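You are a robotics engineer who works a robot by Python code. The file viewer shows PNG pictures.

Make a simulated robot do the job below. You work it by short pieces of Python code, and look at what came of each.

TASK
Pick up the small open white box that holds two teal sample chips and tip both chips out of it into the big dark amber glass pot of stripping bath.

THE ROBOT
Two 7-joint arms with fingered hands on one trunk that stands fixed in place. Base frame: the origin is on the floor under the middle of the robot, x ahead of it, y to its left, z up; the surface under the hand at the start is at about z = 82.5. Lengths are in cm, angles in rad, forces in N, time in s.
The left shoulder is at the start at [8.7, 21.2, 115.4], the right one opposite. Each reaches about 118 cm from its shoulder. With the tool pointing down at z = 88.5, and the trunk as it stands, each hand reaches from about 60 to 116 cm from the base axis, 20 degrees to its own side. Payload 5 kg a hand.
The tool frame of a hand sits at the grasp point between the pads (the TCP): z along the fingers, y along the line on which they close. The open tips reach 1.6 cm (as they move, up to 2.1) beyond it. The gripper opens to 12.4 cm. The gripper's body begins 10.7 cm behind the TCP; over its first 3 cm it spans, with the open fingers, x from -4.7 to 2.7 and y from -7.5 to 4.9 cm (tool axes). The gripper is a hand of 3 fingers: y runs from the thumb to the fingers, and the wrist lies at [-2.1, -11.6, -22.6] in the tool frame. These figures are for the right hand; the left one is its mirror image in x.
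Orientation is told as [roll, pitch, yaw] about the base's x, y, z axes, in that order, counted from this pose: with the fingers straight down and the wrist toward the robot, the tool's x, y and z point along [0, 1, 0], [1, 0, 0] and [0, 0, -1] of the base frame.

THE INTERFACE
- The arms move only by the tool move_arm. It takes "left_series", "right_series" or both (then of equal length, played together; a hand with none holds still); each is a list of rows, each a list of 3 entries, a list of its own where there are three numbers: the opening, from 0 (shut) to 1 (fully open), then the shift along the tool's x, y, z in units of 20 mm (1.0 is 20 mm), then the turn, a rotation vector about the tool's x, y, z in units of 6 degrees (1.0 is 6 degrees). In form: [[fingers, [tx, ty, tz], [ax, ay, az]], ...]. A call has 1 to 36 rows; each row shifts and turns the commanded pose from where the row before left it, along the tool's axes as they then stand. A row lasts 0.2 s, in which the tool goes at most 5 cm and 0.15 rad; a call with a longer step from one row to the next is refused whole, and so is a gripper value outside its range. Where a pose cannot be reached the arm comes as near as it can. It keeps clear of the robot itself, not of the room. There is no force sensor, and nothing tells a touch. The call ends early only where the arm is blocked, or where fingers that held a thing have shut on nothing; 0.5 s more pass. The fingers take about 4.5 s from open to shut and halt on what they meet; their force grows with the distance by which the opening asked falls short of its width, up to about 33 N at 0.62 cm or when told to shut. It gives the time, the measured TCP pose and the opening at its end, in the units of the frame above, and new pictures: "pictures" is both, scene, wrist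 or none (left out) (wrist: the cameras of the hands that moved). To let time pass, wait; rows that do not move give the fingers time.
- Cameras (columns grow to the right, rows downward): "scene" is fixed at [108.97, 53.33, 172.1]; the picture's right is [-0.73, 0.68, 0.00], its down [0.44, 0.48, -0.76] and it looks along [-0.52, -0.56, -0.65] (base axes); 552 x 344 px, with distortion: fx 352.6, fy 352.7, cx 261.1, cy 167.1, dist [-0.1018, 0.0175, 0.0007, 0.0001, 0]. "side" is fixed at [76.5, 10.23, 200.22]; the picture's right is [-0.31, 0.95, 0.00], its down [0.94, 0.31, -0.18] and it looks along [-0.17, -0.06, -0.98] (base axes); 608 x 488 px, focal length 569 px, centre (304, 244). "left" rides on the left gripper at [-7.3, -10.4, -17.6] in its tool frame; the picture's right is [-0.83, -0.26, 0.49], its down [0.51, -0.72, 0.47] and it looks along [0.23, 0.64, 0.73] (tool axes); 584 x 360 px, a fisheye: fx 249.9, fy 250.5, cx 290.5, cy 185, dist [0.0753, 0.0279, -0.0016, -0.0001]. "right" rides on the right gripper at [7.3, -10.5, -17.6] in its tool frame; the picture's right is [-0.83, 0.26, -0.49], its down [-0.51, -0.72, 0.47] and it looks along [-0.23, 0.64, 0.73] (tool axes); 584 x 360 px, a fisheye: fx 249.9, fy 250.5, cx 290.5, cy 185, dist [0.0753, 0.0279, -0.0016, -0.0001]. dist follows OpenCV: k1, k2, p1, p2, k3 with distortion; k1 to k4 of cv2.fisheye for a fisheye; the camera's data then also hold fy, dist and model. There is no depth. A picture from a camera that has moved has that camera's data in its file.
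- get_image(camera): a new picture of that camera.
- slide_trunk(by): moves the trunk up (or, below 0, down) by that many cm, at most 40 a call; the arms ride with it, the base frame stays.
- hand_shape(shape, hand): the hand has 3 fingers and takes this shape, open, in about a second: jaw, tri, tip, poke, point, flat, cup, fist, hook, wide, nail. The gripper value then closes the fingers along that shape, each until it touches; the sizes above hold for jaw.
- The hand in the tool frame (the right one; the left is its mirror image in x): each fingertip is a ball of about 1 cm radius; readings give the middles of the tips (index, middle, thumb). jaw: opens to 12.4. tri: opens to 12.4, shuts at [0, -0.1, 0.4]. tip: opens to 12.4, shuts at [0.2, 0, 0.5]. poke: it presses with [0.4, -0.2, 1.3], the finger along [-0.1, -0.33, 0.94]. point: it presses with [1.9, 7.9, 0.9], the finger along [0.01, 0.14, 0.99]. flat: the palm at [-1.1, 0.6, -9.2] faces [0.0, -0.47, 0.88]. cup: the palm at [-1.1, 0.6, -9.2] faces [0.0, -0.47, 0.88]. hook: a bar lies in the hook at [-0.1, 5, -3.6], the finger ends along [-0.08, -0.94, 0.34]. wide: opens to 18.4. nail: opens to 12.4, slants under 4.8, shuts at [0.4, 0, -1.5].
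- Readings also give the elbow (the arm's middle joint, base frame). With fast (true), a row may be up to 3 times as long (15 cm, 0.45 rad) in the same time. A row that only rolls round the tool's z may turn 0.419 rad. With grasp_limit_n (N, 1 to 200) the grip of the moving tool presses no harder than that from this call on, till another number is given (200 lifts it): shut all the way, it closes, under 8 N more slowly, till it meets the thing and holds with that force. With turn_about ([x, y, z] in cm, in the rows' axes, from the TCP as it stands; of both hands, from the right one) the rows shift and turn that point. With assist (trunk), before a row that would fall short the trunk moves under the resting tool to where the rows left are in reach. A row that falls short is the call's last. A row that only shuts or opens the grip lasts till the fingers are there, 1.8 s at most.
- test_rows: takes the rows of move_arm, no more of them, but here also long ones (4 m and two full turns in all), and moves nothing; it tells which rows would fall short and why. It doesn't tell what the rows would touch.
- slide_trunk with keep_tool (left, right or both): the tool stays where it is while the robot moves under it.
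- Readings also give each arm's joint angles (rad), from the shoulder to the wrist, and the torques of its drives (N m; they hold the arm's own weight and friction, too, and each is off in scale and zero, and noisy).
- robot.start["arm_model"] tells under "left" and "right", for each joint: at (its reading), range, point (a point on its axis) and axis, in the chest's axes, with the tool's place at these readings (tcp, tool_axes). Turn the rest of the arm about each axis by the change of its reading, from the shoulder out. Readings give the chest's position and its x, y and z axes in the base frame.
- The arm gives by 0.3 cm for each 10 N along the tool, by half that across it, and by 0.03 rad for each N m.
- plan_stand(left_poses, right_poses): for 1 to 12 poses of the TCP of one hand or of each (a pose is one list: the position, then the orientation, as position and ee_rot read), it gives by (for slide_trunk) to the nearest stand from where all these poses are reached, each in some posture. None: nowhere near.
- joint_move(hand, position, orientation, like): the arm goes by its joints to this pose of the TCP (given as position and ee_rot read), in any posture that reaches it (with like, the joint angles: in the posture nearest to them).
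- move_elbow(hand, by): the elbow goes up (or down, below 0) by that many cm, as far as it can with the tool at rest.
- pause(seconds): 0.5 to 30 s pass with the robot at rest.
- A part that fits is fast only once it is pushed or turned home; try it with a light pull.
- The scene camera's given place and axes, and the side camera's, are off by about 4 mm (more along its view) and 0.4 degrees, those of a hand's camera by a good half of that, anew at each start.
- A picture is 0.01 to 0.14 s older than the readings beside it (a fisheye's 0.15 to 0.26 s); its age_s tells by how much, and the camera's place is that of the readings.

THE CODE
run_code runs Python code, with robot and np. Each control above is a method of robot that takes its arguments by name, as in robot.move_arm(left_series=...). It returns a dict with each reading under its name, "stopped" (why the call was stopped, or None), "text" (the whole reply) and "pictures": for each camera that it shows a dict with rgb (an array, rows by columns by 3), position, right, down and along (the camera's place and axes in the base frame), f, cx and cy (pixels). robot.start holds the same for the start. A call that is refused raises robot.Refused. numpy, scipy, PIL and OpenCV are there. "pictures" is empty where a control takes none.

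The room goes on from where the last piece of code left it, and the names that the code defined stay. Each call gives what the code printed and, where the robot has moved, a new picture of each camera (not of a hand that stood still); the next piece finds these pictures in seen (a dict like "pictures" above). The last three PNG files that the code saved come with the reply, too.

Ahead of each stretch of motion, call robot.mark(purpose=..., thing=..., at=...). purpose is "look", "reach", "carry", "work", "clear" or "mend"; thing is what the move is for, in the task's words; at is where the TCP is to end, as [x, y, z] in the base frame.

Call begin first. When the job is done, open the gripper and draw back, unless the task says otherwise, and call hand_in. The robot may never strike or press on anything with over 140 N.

Request:
begin()

```text
The code runs in /workdir/runs/start0.
clock: 0.0
left_position: [63.06, 33.16, 137.3]
left_ee_rot: [0.0, 0.0, 0.0]
left_opening: 12.38
left_shape: jaw
left_fingertips: [[-0.89, 7.04, 0.42], [1.5, 7.12, 0.47], [-0.01, -7.15, 0.24]]
left_joint angles: [2.41, 0.963, -0.846, 1.787, 1.436, -2.011, 0.716]
left_joint torques: [22.34, -12.25, 17.42, -1.14, -0.98, 0.64, -0.43]
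left_elbow: [36.47, 58.89, 125.73]
right_position: [68.77, -17.84, 134.38]
right_ee_rot: [-0.001, 0.002, -0.001]
right_opening: 12.36
right_shape: jaw
right_fingertips: [[0.86, 7.04, 0.48], [-1.59, 7.21, 0.55], [-0.02, -7.22, 0.16]]
right_joint angles: [2.36, 0.695, -0.887, 1.772, 1.304, -2.011, 0.904]
right_joint torques: [38.3, 0.69, 13.1, -3.43, -1.1, 1.64, -0.41]
right_elbow: [45.74, -49.56, 125.99]
trunk travel left (down, up): [-34.7, 21.6]
chest position: [7.01, -0.0, 116.59]
chest axes: [[0.8414, 0.0002, -0.5404], [-0.0002, 1.0, 0.0], [0.5404, 0.0001, 0.8414]]
at 0 s; pictures: scene, right, left, side
```

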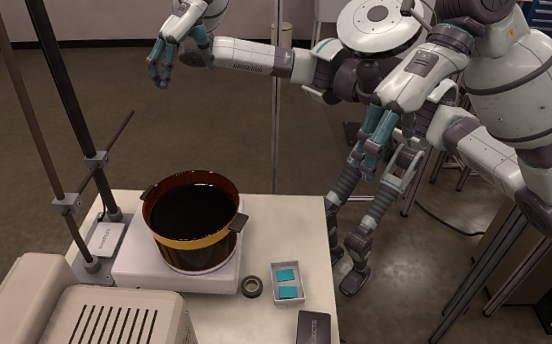

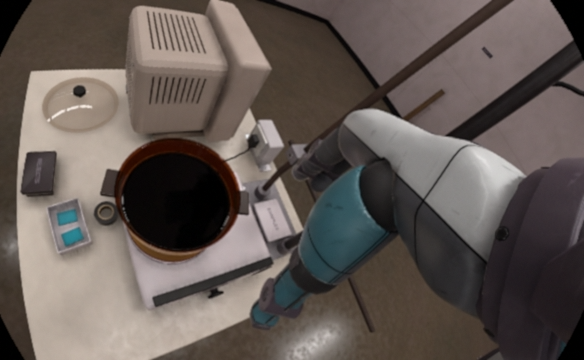

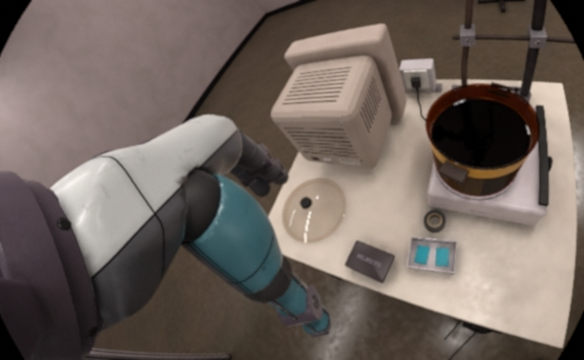

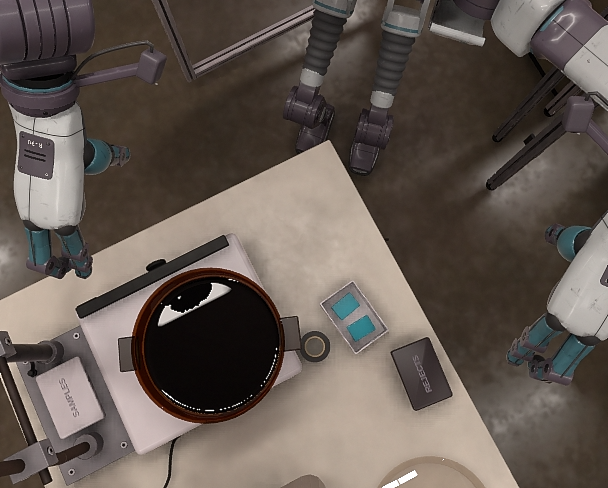

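```python
import cv2, pickle
from PIL import Image
S=robot.start
print(S.keys())
print(S['arm_model'])
for k,p in S['pictures'].items():
    print(k,{a:(b if a!='rgb' else b.shape) for a,b in p.items()})
def crop(p,box,s,name):
    im=Image.fromarray(p['rgb'] if isinstance(p,dict) else p).crop(box)
    im=im.resize((im.width*s,im.height*s),Image.BICUBIC); im.save(name)
P=S['pictures']
crop(P['side'],(290,260,410,380),8,'a.png')
crop(P['scene'],(225,240,345,340),8,'b.png')
crop(P['left'],(380,190,480,290),9,'c.png')
```

```text
dict_keys(['stopped', 'text', 'clock', 'left_position', 'left_ee_rot', 'left_opening', 'left_shape', 'left_fingertips', 'left_joint angles', 'left_joint torques', 'left_elbow', 'right_position', 'right_ee_rot', 'right_opening', 'right_shape', 'right_fingertips', 'right_joint angles', 'right_joint torques', 'right_elbow', 'trunk travel left (down, up)', 'chest position', 'chest axes', 'pictures', 'arm_model'])
{'left': {'at': [2.40978, 0.96395, -0.84648, 1.78669, 1.43571, -2.0101, 0.71524], 'range': [[-1.15192, 2.96706], [-0.40143, 2.56563], [-2.56563, 2.56563], [0.03491, 2.51327], [-2.86234, 2.86234], [-2.00713, 2.00713], [-3.00197, 3.00197]], 'point': [[2.0, 12.79, 0.0], [2.0, 21.17, 0.0], [7.47, 32.96, 6.09], [19.94, 58.93, 23.53], [18.93, 53.1, 36.86], [14.07, 35.29, 60.54], [19.23, 35.29, 58.63]], 'axis': [[0.0, -1.0, 0.0], [-0.744, 0.0, 0.6682], [-0.3811, -0.8214, -0.4243], [0.9209, -0.3779, -0.0955], [0.1616, 0.5932, -0.7887], [-0.2274, -0.7553, -0.6147], [-0.9379, 0.0, 0.347]], 'slides': [False, False, False, False, False, False, False], 'tcp': [36.0, 33.16, 47.82], 'tool_axes': [[-0.0002, 1.0, -0.0005], [0.8415, 0.0004, 0.5402], [0.5402, -0.0003, -0.8415]]}, 'right': {'at': [2.35934, 0.69429, -0.88663, 1.77168, 1.30376, -2.0101, 0.90391],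 'range': [[-1.15192, 2.96706], [-0.40143, 2.56563], [-2.56563, 2.56563], [0.03491, 2.51327], [-2.86234, 2.86234], [-2.00713, 2.00713], [-3.00197, 3.00197]], 'point': [[2.0, -12.8, 0.0], [2.0, -21.17, 0.0], [9.77, -30.36, 7.82], [27.56, -49.65, 28.94], [26.5, -41.42, 40.93], [20.35, -20.06, 61.13], [25.51, -20.06, 59.22]], 'axis': [[0.0, -1.0, 0.0], [0.7094, 0.0, -0.7048], [0.5417, -0.6399, 0.5451], [-0.8348, -0.4857, 0.2594], [-0.2048, 0.7112, 0.6724], [0.2726, -0.6184, 0.7371], [0.9379, 0.0002, -0.3468]], 'slides': [False, False, False, False, False, False, False], 'tcp': [42.27, -17.92, 48.41], 'tool_axes': [[-0.0002, 1.0, -0.0001], [0.8414, 0.0002, 0.5404], [0.5404, 0.0, -0.8414]]}}
scene {'position': array([108.97,  53.33, 172.1 ]), 'right': array([-0.7324,  0.6809,  0.    ]), 'down': array([ 0.4419,  0.4753, -0.7608]), 'along': array([-0.518 , -0.5572, -0.649 ]), 'f': 352.6, 'cx': 261.1, 'cy': 167.1, 'fy': 352.7, 'dist': array([-1.018e-01,  1.750e-02,  7.000e-04,  1.000e-04,  0.000e+00]), 'model': 'radial', 'age_s': 0.075, 'rgb': (344, 552, 3)}
right {'position': array([ 58.36, -10.61, 152.04]), 'right': array([ 0.2614, -0.8306,  0.4917]), 'down': array([-0.7218, -0.5064, -0.4716]), 'along': array([ 0.6407, -0.2317, -0.732 ]), 'f': 249.9, 'cx': 290.5, 'cy': 185.0, 'fy': 250.5, 'dist': array([ 0.0753,  0.0279, -0.0016, -0.0001]), 'model': 'fisheye', 'age_s': 0.215, 'rgb': (360, 584, 3)}
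left {'position': array([ 52.74,  25.87, 154.74]), 'right': array([-0.2612, -0.8304, -0.4922]), 'down': array([-0.7209,  0.5068, -0.4727]), 'along': array([ 0.642 ,  0.2313, -0.7309]), 'f': 249.9, 'cx': 290.5, 'cy': 185.0, 'fy': 250.5, 'dist': array([ 0.0753,  0.0279, -0.0016, -0.0001]), 'model': 'fisheye', 'age_s': 0.196, 'rgb': (360, 584, 3)}
side {'position': array([ 76.5 ,  10.23, 200.22]), 'right': array([-0.3105,  0.9506,  0.    ]), 'down': array([ 0.9351,  0.3054, -0.1798]), 'along': array([-0.1709, -0.0558, -0.9837]), 'f': 569.3, 'cx': 304.0, 'cy': 244.0, 'age_s': 0.075, 'rgb': (488, 608, 3)}
at 0 s; pictures: a.png, b.png, c.png
```

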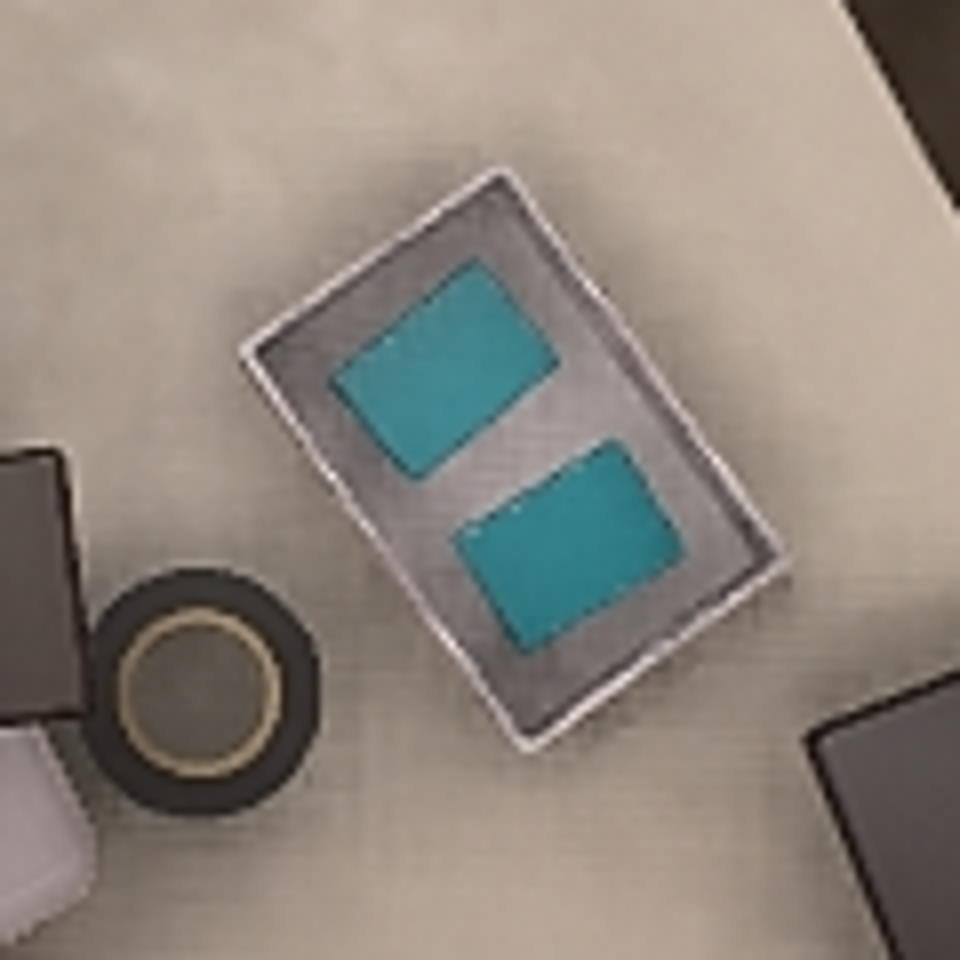

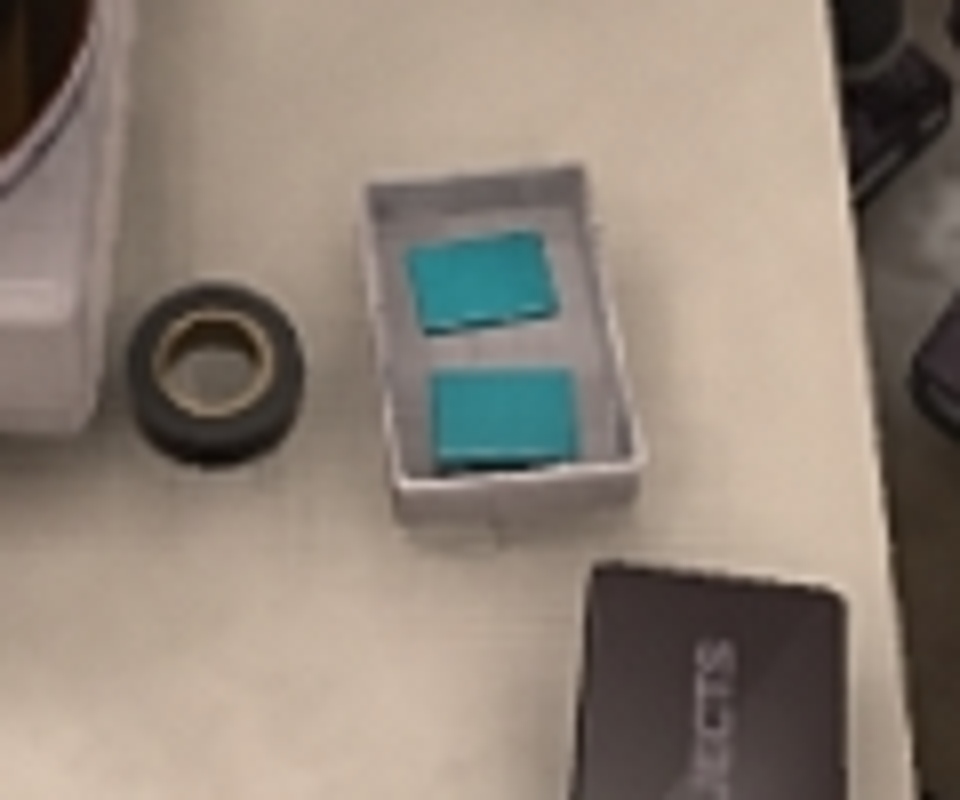

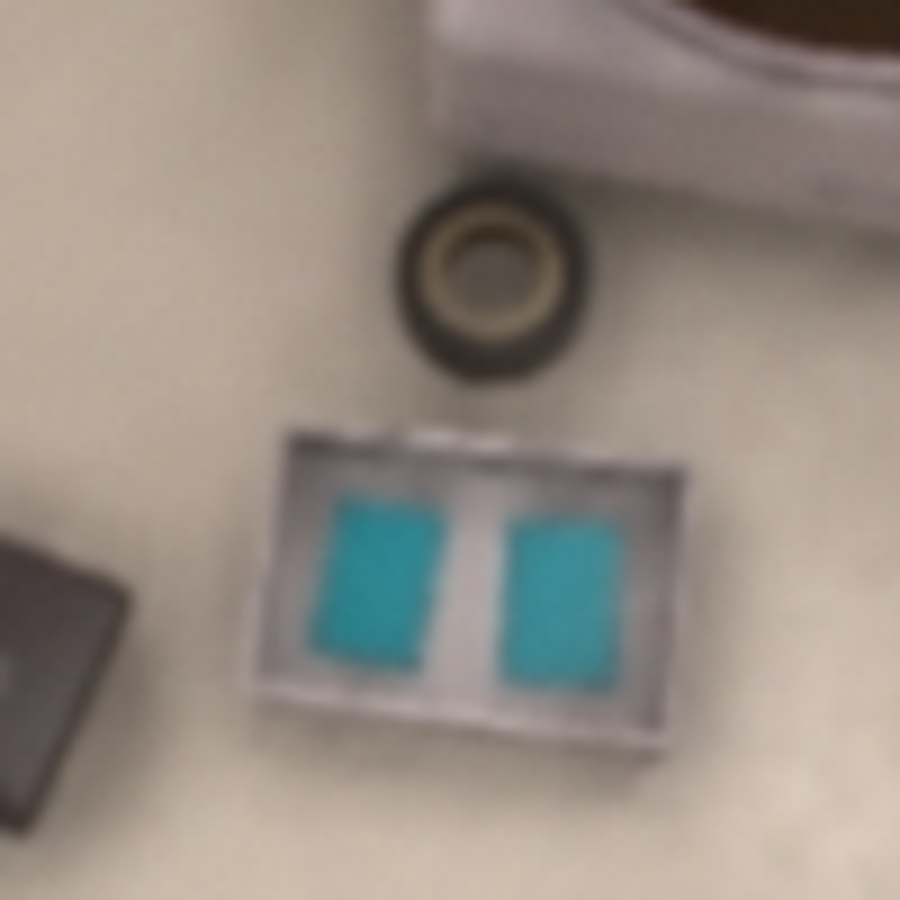

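```python
from scipy.spatial.transform import Rotation as Rot
from scipy.optimize import least_squares
def K(p): return np.array([[p['f'],0,p['cx']],[0,p.get('fy',p['f']),p['cy']],[0,0,1.]])
def Rc(p): return np.array([p['right'],p['down'],p['along']]).T
def ray(p,uv):
    a=np.array([[uv]],float)
    if p.get('model')=='fisheye': n=cv2.fisheye.undistortPoints(a,K(p),np.array(p['dist']))[0,0]
    elif 'dist' in p: n=cv2.undistortPoints(a,K(p),np.array(p['dist']))[0,0]
    else: n=((a[0,0]-[p['cx'],p['cy']])/p['f'])
    d=Rc(p)@np.array([n[0],n[1],1]); return np.array(p['position'],float),d/np.linalg.norm(d)
def proj(p,X):
    X=np.atleast_2d(np.array(X,float)); c=(X-p['position'])@Rc(p)
    if p.get('model')=='fisheye': return cv2.fisheye.projectPoints(c[None],np.zeros(3),np.zeros(3),K(p),np.array(p['dist']))[0][0]
    return cv2.projectPoints(c,np.zeros(3),np.zeros(3),K(p),np.array(p.get('dist',np.zeros(5))))[0][:,0]
def onz(p,uv,z):
    o,d=ray(p,uv); return o+d*(z-o[2])/d[2]
def tri(obs):
    A=np.zeros((3,3));b=np.zeros(3)
    for p,uv in obs:
        o,d=ray(p,uv);M=np.eye(3)-np.outer(d,d);A+=M;b+=M@o
    X=np.linalg.solve(A,b)
    return X,[np.round(proj(p,X)[0]-uv,1) for p,uv in obs]
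def un(box,s,uv): return np.array([box[0]+uv[0]/s-0.5,box[1]+uv[1]/s-0.5])
np.set_printoptions(precision=2,suppress=True,linewidth=160)
sd=[(502,168),(242,352),(528,749),(789,557)]
sc=[(583,165),(365,183),(398,487),(643,464)]
lf=[(668,750),(692,462),(285,425),(250,692)]
for a,b,c in zip(sd,sc,lf):
    o=[(P['side'],un((290,260),8,a)),(P['scene'],un((225,240),8,b)),(P['left'],un((380,190),9,c))]
    print(tri(o), tri(o[:2]))
crop(P['side'],(60,220,340,460),4,'a.png')
crop(P['scene'],(100,155,280,305),6,'b.png')
crop(P['right'],(20,120,290,320),4,'c.png')
```

```text
(array([60.55, 15.79, 84.95]), [array([2.1, 0.4]), array([-2.5, -0.6]), array([0. , 1.7])]) (array([60.09, 15.75, 84.05]), [array([ 2.2, -1.3]), array([-1.7,  0.2])])
(array([67.12, 10.97, 85.4 ]), [array([2.2, 0.6]), array([-2.8, -1. ]), array([-0.,  2.])]) (array([66.62, 10.86, 84.21]), [array([ 2.3, -1.4]), array([-1.9,  0.2])])
(array([74.4 , 20.54, 85.29]), [array([1.2, 1.1]), array([-1.9, -1. ]), array([-0. ,  1.6])]) (array([74.03, 20.52, 84.23]), [array([ 1.2, -0.8]), array([-1.1,  0.1])])
(array([67.79, 25.41, 84.98]), [array([1.4, 0.8]), array([-2.3, -0.8]), array([-0.2,  1.7])]) (array([67.37, 25.47, 84.01]), [array([ 1.6, -0.9]), array([-1.4,  0.1])])
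at 0 s; pictures: a.png, b.png, c.png
```

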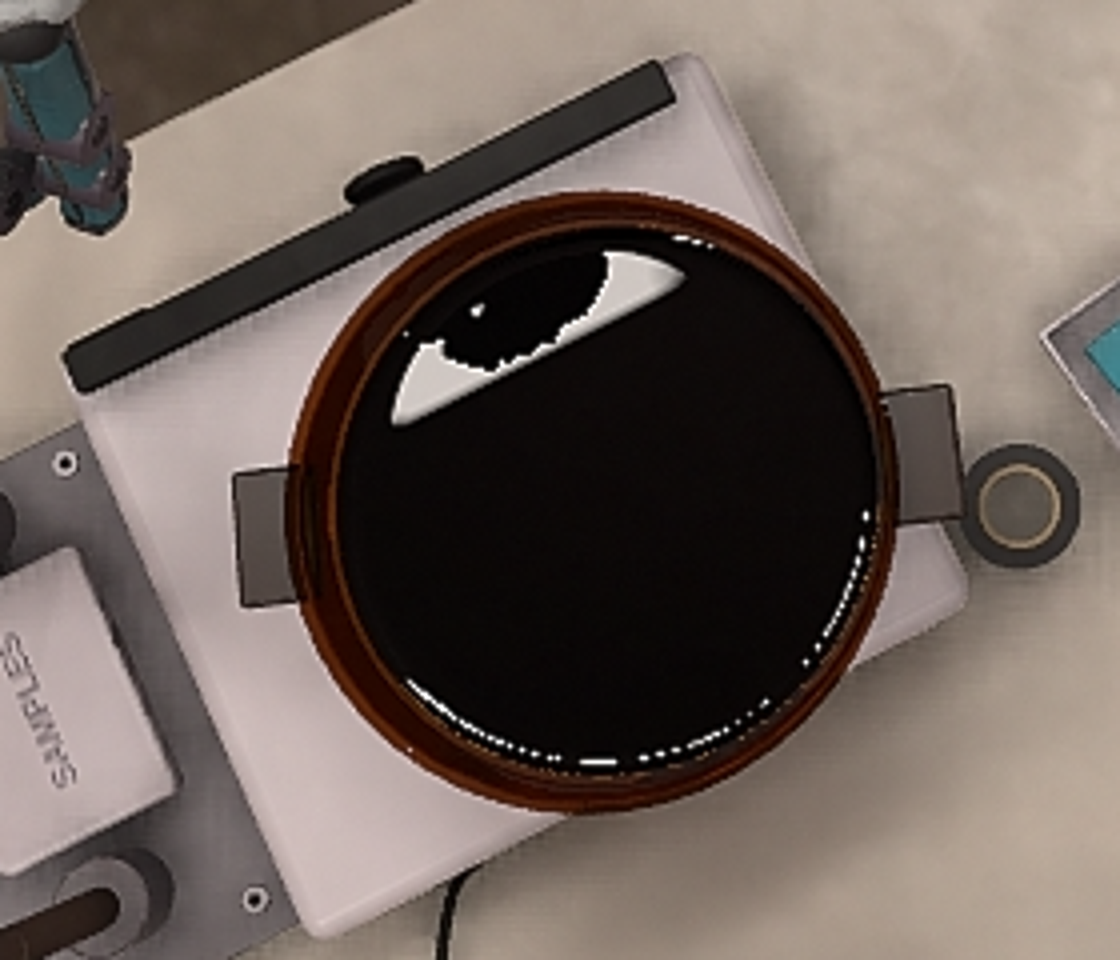

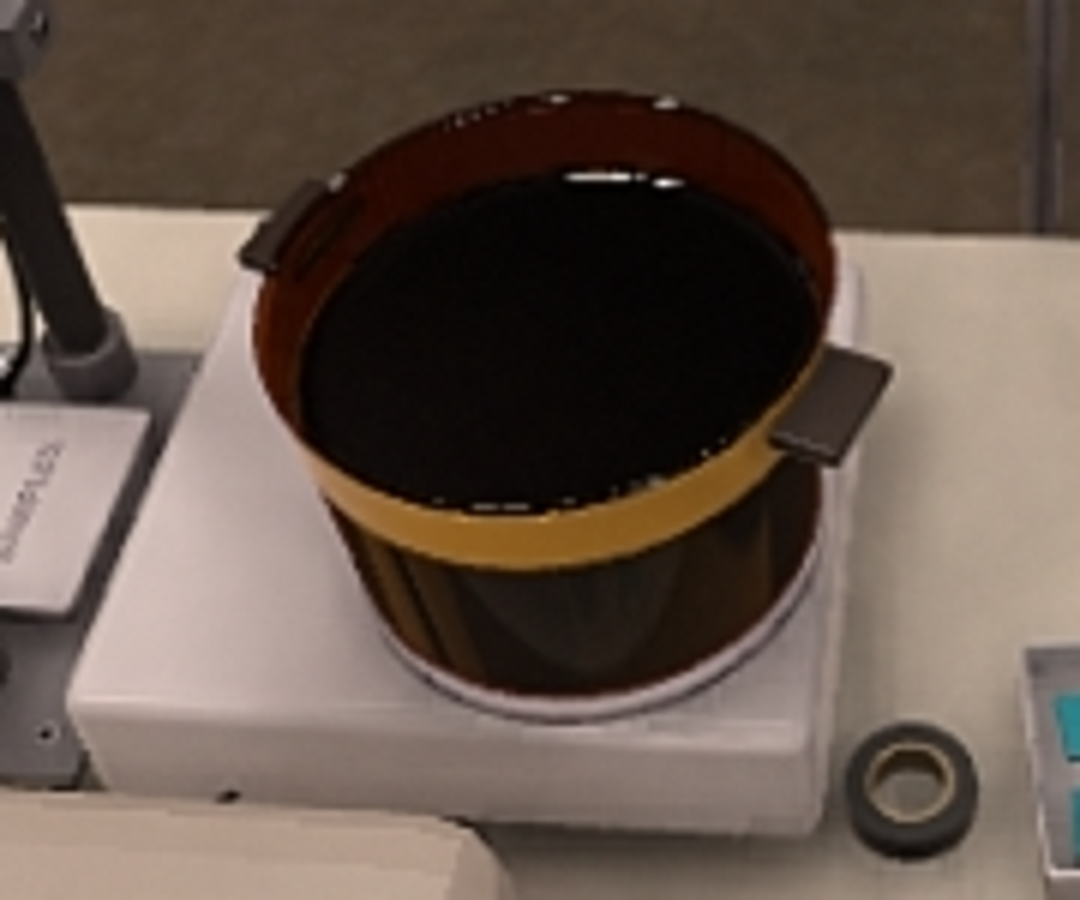

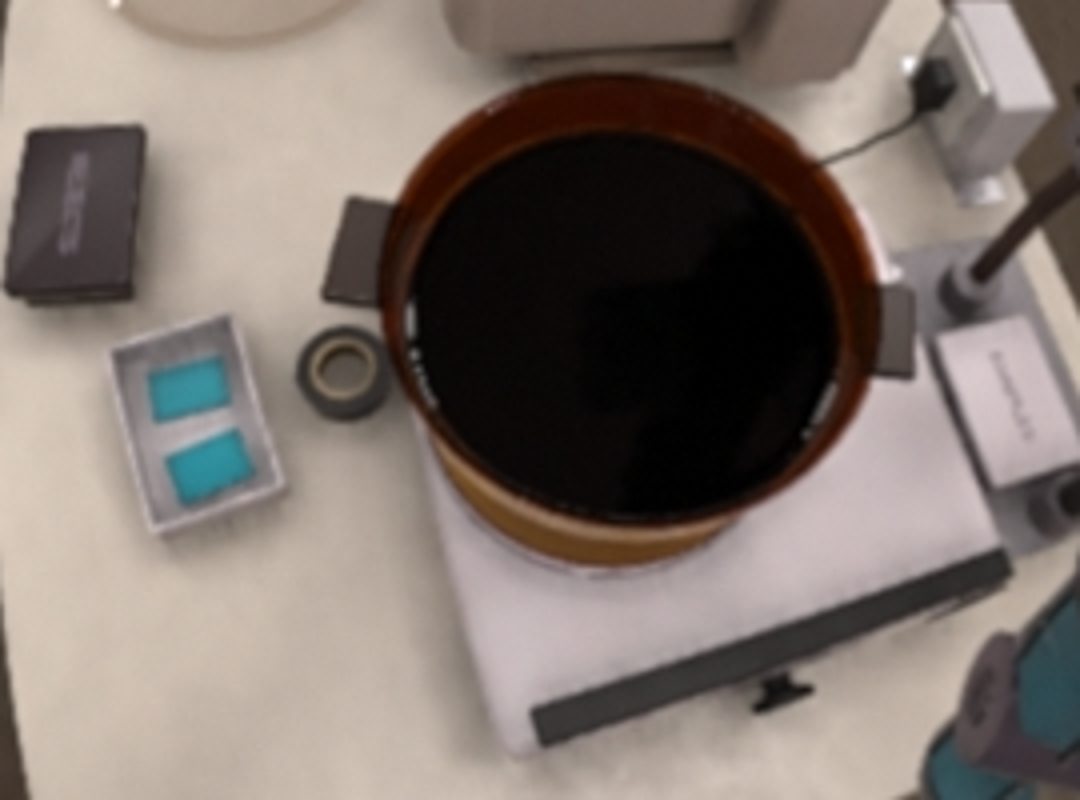

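```python
rt=[(155,535),(287,487),(230,313),(107,353)]
pts={}
for n,a,b,c,d in zip('ABCD',sd,sc,lf,rt):
    pts[n]={'side':un((290,260),8,a),'scene':un((225,240),8,b),'left':un((380,190),9,c),'right':un((20,120),4,d)}
for n,a,b,d in [('h1',(950,384),(893,368),(323,297)),('h2',(963,517),(838,457),(349,196)),('h3',(232,474),(312,180),(913,378)),('h4',(241,607),(240,258),(913,287))]:
    pts[n]={'side':un((60,220),4,a),'scene':un((100,155),6,b),'right':un((20,120),4,d)}
pts['tape']={'side':un((290,260),8,(200,692)),'scene':un((225,240),8,(213,362)),'left':un((380,190),9,(492,272)),'right':un((20,120),4,(342,367))}
pts['rej1']={'side':un((290,260),8,(806,738)),'scene':un((225,240),8,(593,563)),'left':un((380,190),9,(130,595)),'right':un((20,120),4,(133,287))}
def adj(p,x):
    q=dict(p); R=Rot.from_rotvec(x[3:]).as_matrix()
    q['position']=np.array(p['position'])+x[:3]
    for k in('right','down','along'): q[k]=R@p[k]
    return q
def BA(P,pts):
    cams=list(P); names=list(pts)
    X0=np.array([tri([(P[c],uv) for c,uv in pts[n].items()])[0] for n in names])
    def f(v):
        r=[];Q={}
        for i,c in enumerate(cams):
            x=v[6*i:6*i+6];Q[c]=adj(P[c],x); s=1 if c in('side','scene') else .55
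            r+=list(x[:3]/(.3*s))+list(x[3:]/(np.radians(.3)*s))
        X=v[6*len(cams):].reshape(-1,3)
        for n,x in zip(names,X):
            for c,uv in pts[n].items(): r+=list((proj(Q[c],x)[0]-uv)/.4)
        return np.array(r)
    s=least_squares(f,np.r_[np.zeros(6*len(cams)),X0.ravel()])
    sig=np.sqrt(np.diag(np.linalg.inv(s.jac.T@s.jac)))
    print('cost',s.cost, 'sig',sig[6*len(cams):][:3])
    for i,c in enumerate(cams): print(c,s.x[6*i:6*i+3],np.degrees(s.x[6*i+3:6*i+6]))
    return {c:adj(P[c],s.x[6*i:6*i+6]) for i,c in enumerate(cams)},dict(zip(names,s.x[6*len(cams):].reshape(-1,3)))
Q,X=BA(P,pts)
for n in X: print(n,X[n])
rim={'side':[un((60,220),4,u) for u in [(600,190),(285,510),(590,815),(899,500),(400,258),(810,280),(380,730),(820,710)]],
'scene':[un((100,155),6,u) for u in [(590,90),(253,330),(500,517),(836,270),(420,130),(750,140)]],
'right':[un((20,120),4,u) for u in [(610,70),(380,290),(882,300),(620,535),(780,490),(470,115)]]}
def fr(v):
    return [np.linalg.norm(onz(Q[c],u,v[2])[:2]-v[:2])-v[3] for c in rim for u in rim[c]]
s=least_squares(fr,[80,-5,105,13]);print(s.x,s.fun)
POT=s.x
# box bottom near edge in scene
for u,n in [((400,527),'C'),((636,500),'D')]:
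    o,d=ray(Q['scene'],un((225,240),8,u)); t=(X[n][:2]-o[:2])@d[:2]/(d[:2]@d[:2]); print(o+t*d)
for n,u,z in [('tablecorner',(329,140),82.5),('t2',(518,487),82.5),('t3',(0,299),82.5),('rej',(391,352),X['rej1'][2]),('rej',(428,336),X['rej1'][2]),('rej',(453,395),X['rej1'][2]),('rej',(416,411),X['rej1'][2]),('plate',(234,233),89),('plate',(302,370),89),('plate',(139,454),89),('plate',(77,312),89)]:
    print(n,onz(Q['side'],u,z))
for k in ['scene','left','right']: crop(P[k],(0,0,P[k]['rgb'].shape[1],P[k]['rgb'].shape[0]),2,k+'.png')
```

```text
cost 20.501428054794054 sig [0.18 0.18 0.46]
scene [ 0.22 -0.12  0.1 ] [-0.1  -0.13  0.59]
right [-0.2  -0.08  0.1 ] [-0.06  0.16  0.01]
left [ 0.1   0.07 -0.02] [ 0.09 -0.11 -0.  ]
side [ 0.11  0.15 -0.36] [ 0.14 -0.23 -0.06]
A [61.17 15.77 85.16]
B [67.71 10.88 85.33]
C [74.9 20.6 85.6]
D [68.36 25.41 85.4 ]
h1 [ 72.43   7.88 106.7 ]
h2 [ 77.24  10.08 106.89]
h3 [ 84.73 -18.48 106.68]
h4 [ 89.56 -16.24 106.74]
tape [76.09 12.56 84.86]
rej1 [72.51 26.97 85.98]
[ 81.03  -4.2  108.39  12.17] [ 0.03 -0.1  -0.01  0.04  0.17 -0.06 -0.2   0.15  0.23  0.05 -0.   -0.1  -0.05 -0.32  0.14 -0.1  -0.02  0.28 -0.13 -0.01]
[74.92 20.58 82.73]
[68.39 25.37 82.87]
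tablecorner [33.28  2.1  82.5 ]
t2 [89.49 58.51 82.5 ]
t3 [ 86.99 -51.89  82.5 ]
rej [72.49 27.15 85.98]
rej [67.25 33.22 85.98]
rej [76.64 40.92 85.98]
rej [81.74 34.92 85.98]
plate [59.99 -9.51 89.  ]
plate [81.07 11.55 89.  ]
plate [104.91 -12.48  89.  ]
plate [ 84.12 -33.27  89.  ]
at 0 s; pictures: scene.png, left.png, right.png
```

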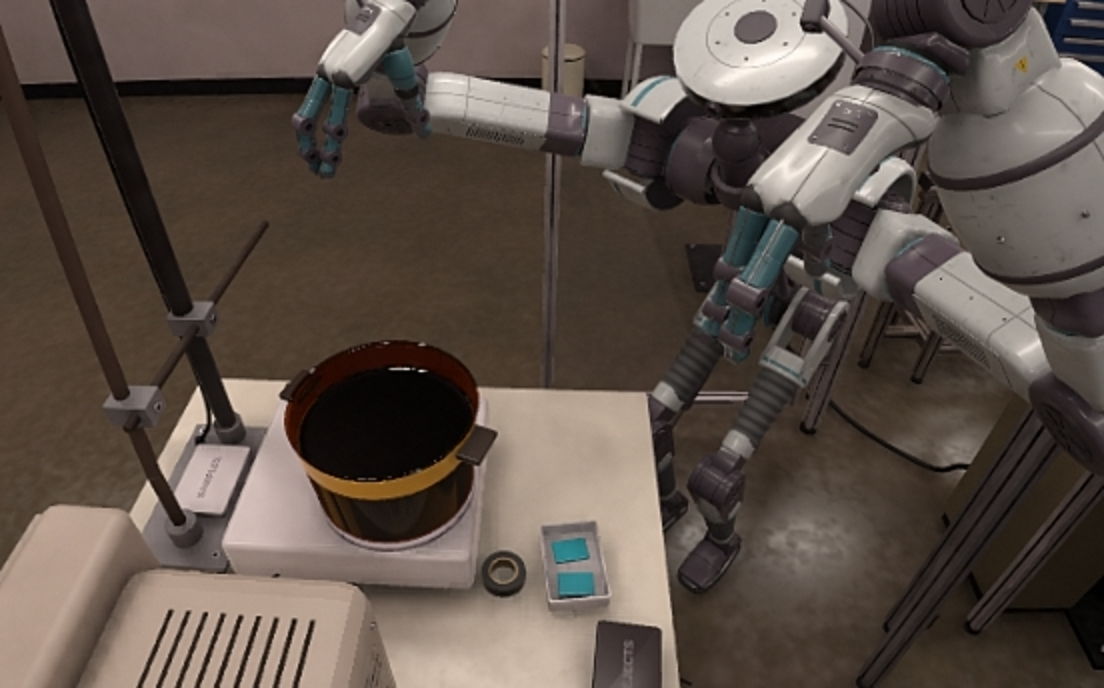

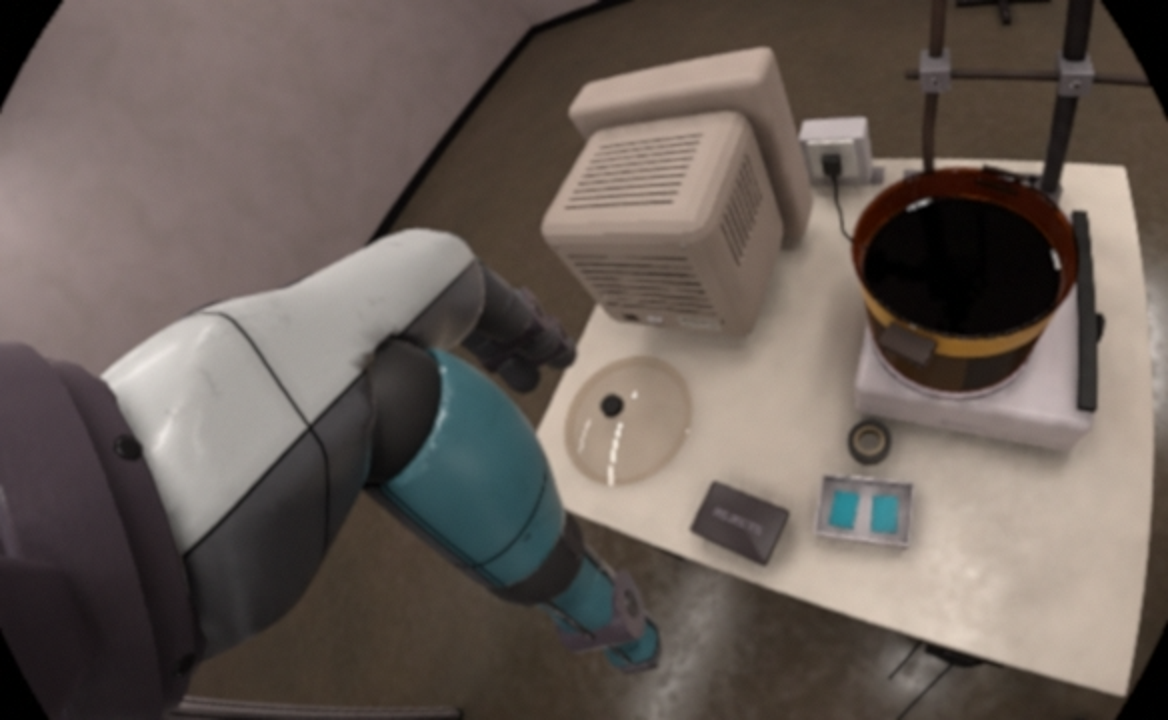

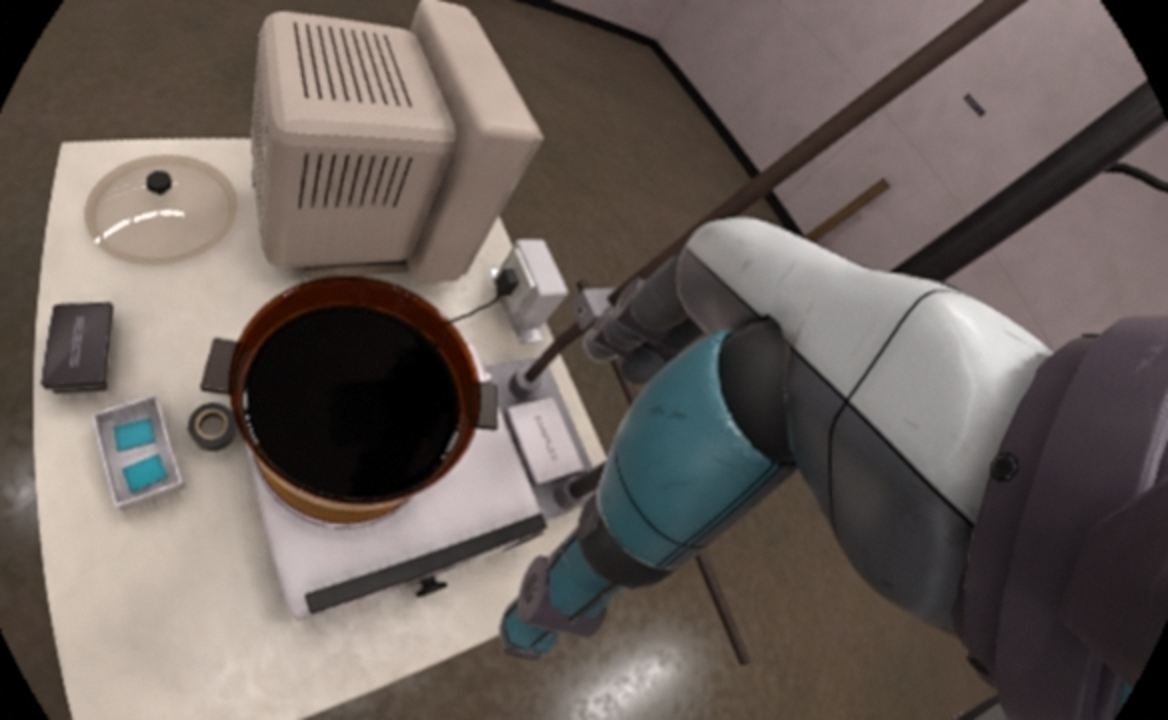

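```python
R0=np.array([[0,1,0],[1,0,0],[0,0,-1.]]).T
def Rof(e): return Rot.from_euler('xyz',e).as_matrix()@R0
def eof(R): return Rot.from_matrix(R@R0.T).as_euler('xyz')
def Rz(d): return Rot.from_euler('z',d,degrees=True).as_matrix()
def Ry(d): return Rot.from_euler('y',d,degrees=True).as_matrix()
def Rx(d): return Rot.from_euler('x',d,degrees=True).as_matrix()
def tool(yaw,tilt): return Rz(yaw)@R0@Ry(tilt)   # tilt>0: fingers lean toward tool +x
M=S['arm_model']['left']
CP=np.array(S['chest position']);CR=np.array(S['chest axes']).T
def fk(q):
    R=np.eye(3);t=np.zeros(3);J=[]
    for i in range(7):
        a=np.array(M['axis'][i]);p=np.array(M['point'][i])
        J.append((CP+CR@(R@p+t),CR@R@a))
        Ri=Rot.from_rotvec(a/np.linalg.norm(a)*(q[i]-M['at'][i])).as_matrix()
        t=R@(p-Ri@p)+t;R=R@Ri
    return CP+CR@(R@np.array(M['tcp'])+t),CR@R@np.array(M['tool_axes']).T,J
lo,hi=np.array(M['range']).T
def ik(p,R,q0):
    q0=np.clip(q0,lo+1e-3,hi-1e-3)
    def f(q):
        a,b,_=fk(q);return np.r_[a-p,30*Rot.from_matrix(b@R.T).as_rotvec(),.2*(q-q0)]
    s=least_squares(f,q0,bounds=(lo,hi));return s.x,np.linalg.norm(s.fun[:6])
C=np.mean([X[n] for n in 'ABCD'],0)
u=(X['C']+X['D']-X['A']-X['B'])/2;v=(X['B']+X['C']-X['A']-X['D'])/2
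print(C,np.linalg.norm(u),np.linalg.norm(v),np.degrees(np.arctan2(u[1],u[0])),np.degrees(np.arctan2(v[1],v[0])))
yaw0=-36.6;U=Rz(yaw0)@[0,1,0];V=Rz(yaw0)@[1,0,0]
print('tape',(X['tape']-C)@U,(X['tape']-C)@V, np.linalg.norm(onz(Q['side'],un((290,260),8,(200,567)),84.8)-onz(Q['side'],un((290,260),8,(200,816)),84.8))/2)
from scipy.spatial.transform import Slerp
def sim(way,q,n=8):
    for (p0,Ra),(p1,Rb) in zip(way[:-1],way[1:]):
        sl=Slerp([0,1],Rot.from_matrix([Ra,Rb]));m=0
        for s in np.linspace(0,1,n+1)[1:]:
            q,e=ik(p0+(np.array(p1)-p0)*s,sl(s).as_matrix(),q);m=max(m,e)
        J=fk(q)[2];print(np.array(p1),q,'err%.2f'%m,'elbow',J[3][0],'wrist',J[5][0])
    return q
p0=np.array(S['left_position']);Rs=Rof(S['left_ee_rot']);q0=np.array(S['left_joint angles'])
for sg,yaws in [(1,[0,20,40]),(-1,[-36,-70])]:
  for yp in yaws:
    print('---',sg,yp)
    G=C-sg*3.5*U;G[2]=85
    way=[(p0,Rs),(G+[0,0,10],tool(yaw0,sg*22)),(G,tool(yaw0,sg*22)),(G+[-2,2,30],tool(yaw0,sg*22))]
    for th,z in [(0,115),(45,118),(90,120),(135,120)]:
        Rb=tool(yp,-sg*th); lip=Rb@[sg*9.5,0,-.3]
        p=np.r_[POT[:2]-lip[:2],z];way.append((p,tool(yp,sg*(22-th))))
    sim(way,q0)
```

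```text
[68.04 18.16 85.37] 12.060620050253931 8.148531305665394 53.37103593279216 -36.54396870777377
tape 0.3024505288721401 9.80482912597063 3.047681674920868
--- 1 0
[65.95 15.35 95.  ] [ 1.84  0.94 -1.19  2.3   0.86 -1.45  0.51] err0.00 elbow [ 38.43  57.95 107.5 ] wrist [ 52.79  17.06 116.71]
[65.95 15.35 85.  ] [ 1.69  0.95 -1.28  2.28  0.66 -1.34  0.55] err0.00 elbow [ 36.62  58.16 103.13] wrist [ 52.79  17.06 106.71]
[ 63.95  17.35 115.  ] [ 2.13  0.92 -1.01  2.23  1.24 -1.67  0.43] err0.00 elbow [ 40.21  57.3  116.99] wrist [ 50.79  19.06 136.71]
[ 81.03 -13.7  115.  ] [ 2.29  0.05 -1.31  1.34  0.88 -1.93  0.94] err0.00 elbow [ 55.95  19.95 123.62] wrist [ 69.45 -20.18 136.71]
[ 81.03 -11.13 118.  ] [ 2.04  0.31 -0.93  1.63  0.99 -1.6   1.23] err0.00 elbow [ 55.06  33.15 112.77] wrist [ 69.45  -0.36 137.93]
[ 81.03  -4.5  120.  ] [ 1.61  0.47 -0.55  1.83  1.11 -1.09  1.37] err0.00 elbow [47.76 41.21 96.2 ] wrist [ 69.45  17.21 126.48]
[ 81.03   2.3  120.  ] [ 1.2   0.33 -0.27  1.85  1.39 -0.56  1.25] err0.00 elbow [38.34 35.96 80.82] wrist [ 69.45  22.23 109.23]
--- 1 20
[65.95 15.35 95.  ] [ 1.84  0.94 -1.19  2.3   0.86 -1.45  0.51] err0.00 elbow [ 38.43  57.95 107.5 ] wrist [ 52.79  17.06 116.71]
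[65.95 15.35 85.  ] [ 1.69  0.95 -1.28  2.28  0.66 -1.34  0.55] err0.00 elbow [ 36.62  58.16 103.13] wrist [ 52.79  17.06 106.71]
[ 63.95  17.35 115.  ] [ 2.13  0.92 -1.01  2.23  1.24 -1.67  0.43] err0.00 elbow [ 40.21  57.3  116.99] wrist [ 50.79  19.06 136.71]
[ 84.28 -13.13 115.  ] [ 2.35 -0.06 -1.41  1.06  0.93 -2.01  1.11] err0.00 elbow [ 55.02  14.59 126.08] wrist [ 75.61 -23.17 136.71]
[ 83.4  -10.71 118.  ] [ 2.14  0.3  -1.08  1.6   0.9  -1.69  1.58] err0.00 elbow [ 55.37  32.12 117.03] wrist [ 68.83  -4.55 137.93]
[ 81.13  -4.48 120.  ] [ 1.72  0.57 -0.78  2.    0.69 -1.15  1.94] err0.00 elbow [ 47.79  44.66 100.65] wrist [ 62.82  11.95 126.48]
[ 78.8    1.91 120.  ] [ 1.15  0.41 -0.41  2.08  0.28 -0.51  2.21] err0.00 elbow [35.96 38.71 80.15] wrist [ 61.1   16.68 109.23]
--- 1 40
[65.95 15.35 95.  ] [ 1.84  0.94 -1.19  2.3   0.86 -1.45  0.51] err0.00 elbow [ 38.43  57.95 107.5 ] wrist [ 52.79  17.06 116.71]
[65.95 15.35 85.  ] [ 1.69  0.95 -1.28  2.28  0.66 -1.34  0.55] err0.00 elbow [ 36.62  58.16 103.13] wrist [ 52.79  17.06 106.71]
[ 63.95  17.35 115.  ] [ 2.13  0.92 -1.01  2.23  1.24 -1.67  0.43] err0.00 elbow [ 40.21  57.3  116.99] wrist [ 50.79  19.06 136.71]
[ 87.14 -11.48 115.  ] [ 2.45 -0.2  -1.64  0.69  1.15 -2.01  1.26] err0.00 elbow [ 52.79   8.19 129.21] wrist [ 82.42 -23.88 136.71]
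[ 85.48  -9.51 118.  ] [ 2.37  0.29 -1.39  1.53  1.03 -1.71  1.97] err0.00 elbow [ 54.28  31.24 126.52] wrist [ 69.69  -8.7  137.93]
[ 81.22  -4.43 120.  ] [ 2.1   0.63 -1.27  2.06  0.49 -1.36  2.56] err0.00 elbow [ 49.38  46.57 114.93] wrist [ 58.4    4.75 126.48]
[ 76.85   0.78 120.  ] [ 1.41  0.59 -0.88  2.19 -0.48 -1.01  3.  ] err0.00 elbow [40.82 45.67 89.65] wrist [ 55.17   8.6  109.23]
--- -1 -36
[70.12 20.97 95.  ] [ 1.61  1.06 -0.89  1.88  1.67 -1.15  0.18] err0.00 elbow [ 32.24  61.41 104.22] wrist [ 67.04  36.25 115.11]
[70.12 20.97 85.  ] [ 1.48  1.05 -0.94  1.85  1.61 -1.02  0.1 ] err0.00 elbow [ 30.7   61.26 101.03] wrist [ 67.04  36.25 105.11]
[ 68.12  22.97 115.  ] [ 1.89  1.03 -0.8   1.82  1.82 -1.44  0.29] err0.00 elbow [ 35.28  60.88 111.33] wrist [ 65.04  38.25 135.11]
[ 86.61   3.48 115.  ] [ 2.06  0.51 -0.98  1.31  1.59 -1.39  0.27] err0.00 elbow [ 51.96  41.84 114.09] wrist [ 83.37  18.72 135.11]
[ 85.1    1.41 118.  ] [ 2.28  0.45 -1.25  1.58  1.09 -1.51  0.31] err0.00 elbow [ 52.62  38.99 122.87] wrist [ 71.7    2.67 139.59]
[ 81.21  -3.96 120.  ] [ 2.45  0.27 -1.6   1.78  0.62 -1.75  0.31] err0.00 elbow [ 53.52  30.4  129.88] wrist [ 60.01 -13.42 130.42]
[ 77.21  -9.46 120.  ] [ 2.58  0.02 -2.05  1.82  0.22 -1.97  0.2 ] err0.00 elbow [ 52.77  18.74 134.28] wrist [ 55.14 -20.12 113.15]
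--- -1 -70
[70.12 20.97 95.  ] [ 1.61  1.06 -0.89  1.88  1.67 -1.15  0.18] err0.00 elbow [ 32.24  61.41 104.22] wrist [ 67.04  36.25 115.11]
[70.12 20.97 85.  ] [ 1.48  1.05 -0.94  1.85  1.61 -1.02  0.1 ] err0.00 elbow [ 30.7   61.26 101.03] wrist [ 67.04  36.25 105.11]
[ 68.12  22.97 115.  ] [ 1.89  1.03 -0.8   1.82  1.82 -1.44  0.29] err0.00 elbow [ 35.28  60.88 111.33] wrist [ 65.04  38.25 135.11]
[ 89.96  -0.95 115.  ] [ 2.19  0.17 -0.97  0.64  1.79 -1.68 -0.52] err0.00 elbow [ 56.19  26.25 119.86] wrist [ 95.79  13.5  135.11]
[ 87.54  -1.83 118.  ] [ 2.17  0.42 -1.09  1.44  1.34 -1.35 -0.37] err0.00 elbow [ 53.57  37.82 118.62] wrist [ 77.14   6.71 139.59]
[ 81.31  -4.1  120.  ] [ 2.17  0.52 -1.26  1.99  0.57 -1.29 -0.17] err0.00 elbow [ 51.93  41.83 117.65] wrist [ 58.45  -0.09 130.42]
[ 74.92  -6.43 120.  ] [ 2.09  0.51 -1.57  2.19 -0.38 -1.36 -0.18] err0.00 elbow [ 52.14  41.36 113.11] wrist [ 50.67  -2.93 113.15]
at 0 s; pictures: none, as the robot has not moved
```

```python
def rows_of(p,R,poses):
    rows=[]
    for pp,RR,g in poses:
        rows.append([float(g),[float(a) for a in R.T@(pp-p)/2],[float(a) for a in np.degrees(Rot.from_matrix(R.T@RR).as_rotvec())/6]])
        p,R=np.array(pp,float),RR
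    return rows
def ss(s): s=np.clip(s,0,1); return s*s*(3-2*s)
def line(p,R,p1,R1,n,g0,g1=None):
    g1=g0 if g1 is None else g1
    sl=Slerp([0,1],Rot.from_matrix([R,R1]))
    return [(p+(p1-p)*ss(s),sl(ss(s)).as_matrix(),g0+(g1-g0)*min(1,s*2.2)) for s in np.linspace(0,1,n+1)[1:]]
def peak(rows): return max(np.linalg.norm(r[1])*2 for r in rows),max(np.radians(np.linalg.norm(r[2])*6) for r in rows)
PT=20
Rg=tool(yaw0,-PT)
G=C+3.7*U;G[2]=85.25
PRE=G+np.array([0,0,6.5])+1.0*U
way=[(PRE,Rg,.79),(G,Rg,.79),(G+[-2,2,30],Rg,.6)]
for th,z in [(20,116),(55,112),(90,111),(115,111),(140,111.5)]:
    Rb=tool(-70,th); lip=Rb@[-9.7,0,0]
    way.append((np.r_[POT[:2],z]+1.5*(Rz(-70)@[0,1,0])-lip,tool(-70,th-PT),.6))
for w in way: print(w[0],eof(w[1]))
print(robot.test_rows(left_series=rows_of(p0,Rs,way))['text'])
rows=rows_of(p0,Rs,line(p0,Rs,PRE,Rg,16,1,.79));print(peak(rows))
print(robot.test_rows(left_series=rows)['text'])
```

```text
[70.84 21.94 91.75] [-0.35  0.   -0.64]
[70.24 21.13 85.25] [-0.35  0.   -0.64]
[ 68.24  23.13 115.25] [-0.35  0.   -0.64]
[ 91.    -0.57 119.32] [ 0.    0.   -1.22]
[ 87.67  -1.78 119.95] [ 0.61  0.   -1.22]
[ 82.44  -3.69 120.7 ] [ 1.22  0.   -1.22]
[ 78.59  -5.09 119.79] [ 1.66  0.   -1.22]
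[ 75.46  -6.23 117.74] [ 2.09  0.   -1.22]
every row is in reach
left fingertips at the last pose, as now bent (base frame): [[78.7, -12.6, 117.2], [77.6, -13.0, 119.4], [73.2, 0.6, 117.8]]
(np.float64(4.434829169338078), np.float64(0.06762086997510751))
every row is in reach
left fingertips at the last pose, as now bent (base frame): [[76.0, 16.9, 91.7], [77.4, 18.8, 90.7], [65.1, 26.2, 91.6]]
at 0 s; pictures: scene, side
```

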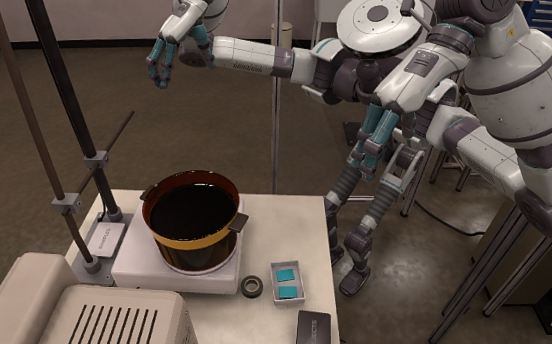

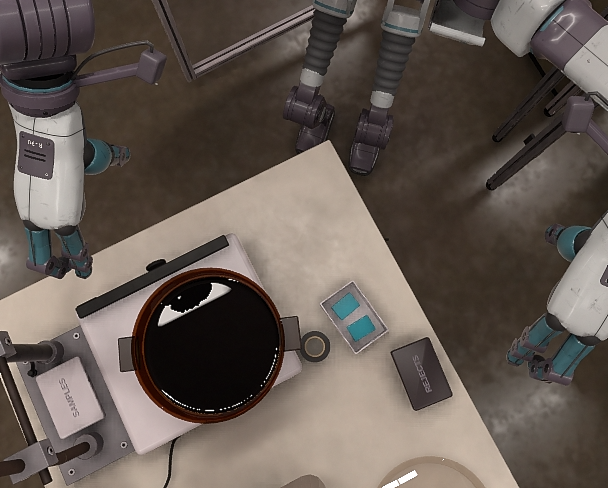

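```python
robot.mark(purpose="reach",thing="small open white box with two teal sample chips",at=[float(a) for a in G])
r=robot.move_arm(left_series=rows)
print(r['text'])
cp,cR=PRE.copy(),Rg.copy()
L1=robot.get_image(camera='left')['pictures']['left']
print({a:b for a,b in L1.items() if a!='rgb'})
crop(L1,(200,130,500,360),4,'a.png')
```

```text
clock: 3.7
left_position: [70.9, 21.8, 91.85]
left_ee_rot: [-0.353, -0.001, -0.642]
left_opening: 9.88
left_shape: jaw
left_fingertips: [[-0.81, 5.84, 0.46], [1.5, 5.88, 0.45], [-0.06, -5.89, 0.38]]
left_joint angles: [1.759, 1.107, -1.155, 1.859, 1.707, -1.011, 0.12]
left_joint torques: [23.84, 8.31, 25.37, 4.55, 0.13, 0.86, -0.46]
left_elbow: [31.69, 62.79, 107.58]
right_position: [68.77, -17.85, 134.39]
right_ee_rot: [-0.001, 0.002, -0.001]
right_opening: 12.36
right_shape: jaw
right_fingertips: [[0.86, 7.04, 0.48], [-1.59, 7.21, 0.55], [-0.02, -7.22, 0.16]]
right_joint angles: [2.36, 0.693, -0.887, 1.772, 1.304, -2.011, 0.904]
right_joint torques: [38.45, 0.53, 13.73, -3.84, -1.03, 1.69, -0.37]
right_elbow: [45.74, -49.56, 125.99]
left joints allow a turn about the tool's z of: [2.967, -2.967]
trunk travel left (down, up): [-34.7, 21.6]
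chest position: [7.01, -0.01, 116.56]
chest axes: [[0.8413, 0.0, -0.5406], [0.0, 1.0, 0.0001], [0.5406, 0.0, 0.8413]]
{'position': array([ 62.01,  27.38, 110.65]), 'right': array([-0.78, -0.6 , -0.18]), 'down': array([-0.39,  0.68, -0.62]), 'along': array([ 0.49, -0.41, -0.76]), 'f': 249.9, 'cx': 290.5, 'cy': 185.0, 'fy': 250.5, 'dist': array([ 0.08,  0.03, -0.  , -0.  ]), 'model': 'fisheye', 'age_s': 0.194}
at 4 s; pictures: scene, left, side, a.png
```

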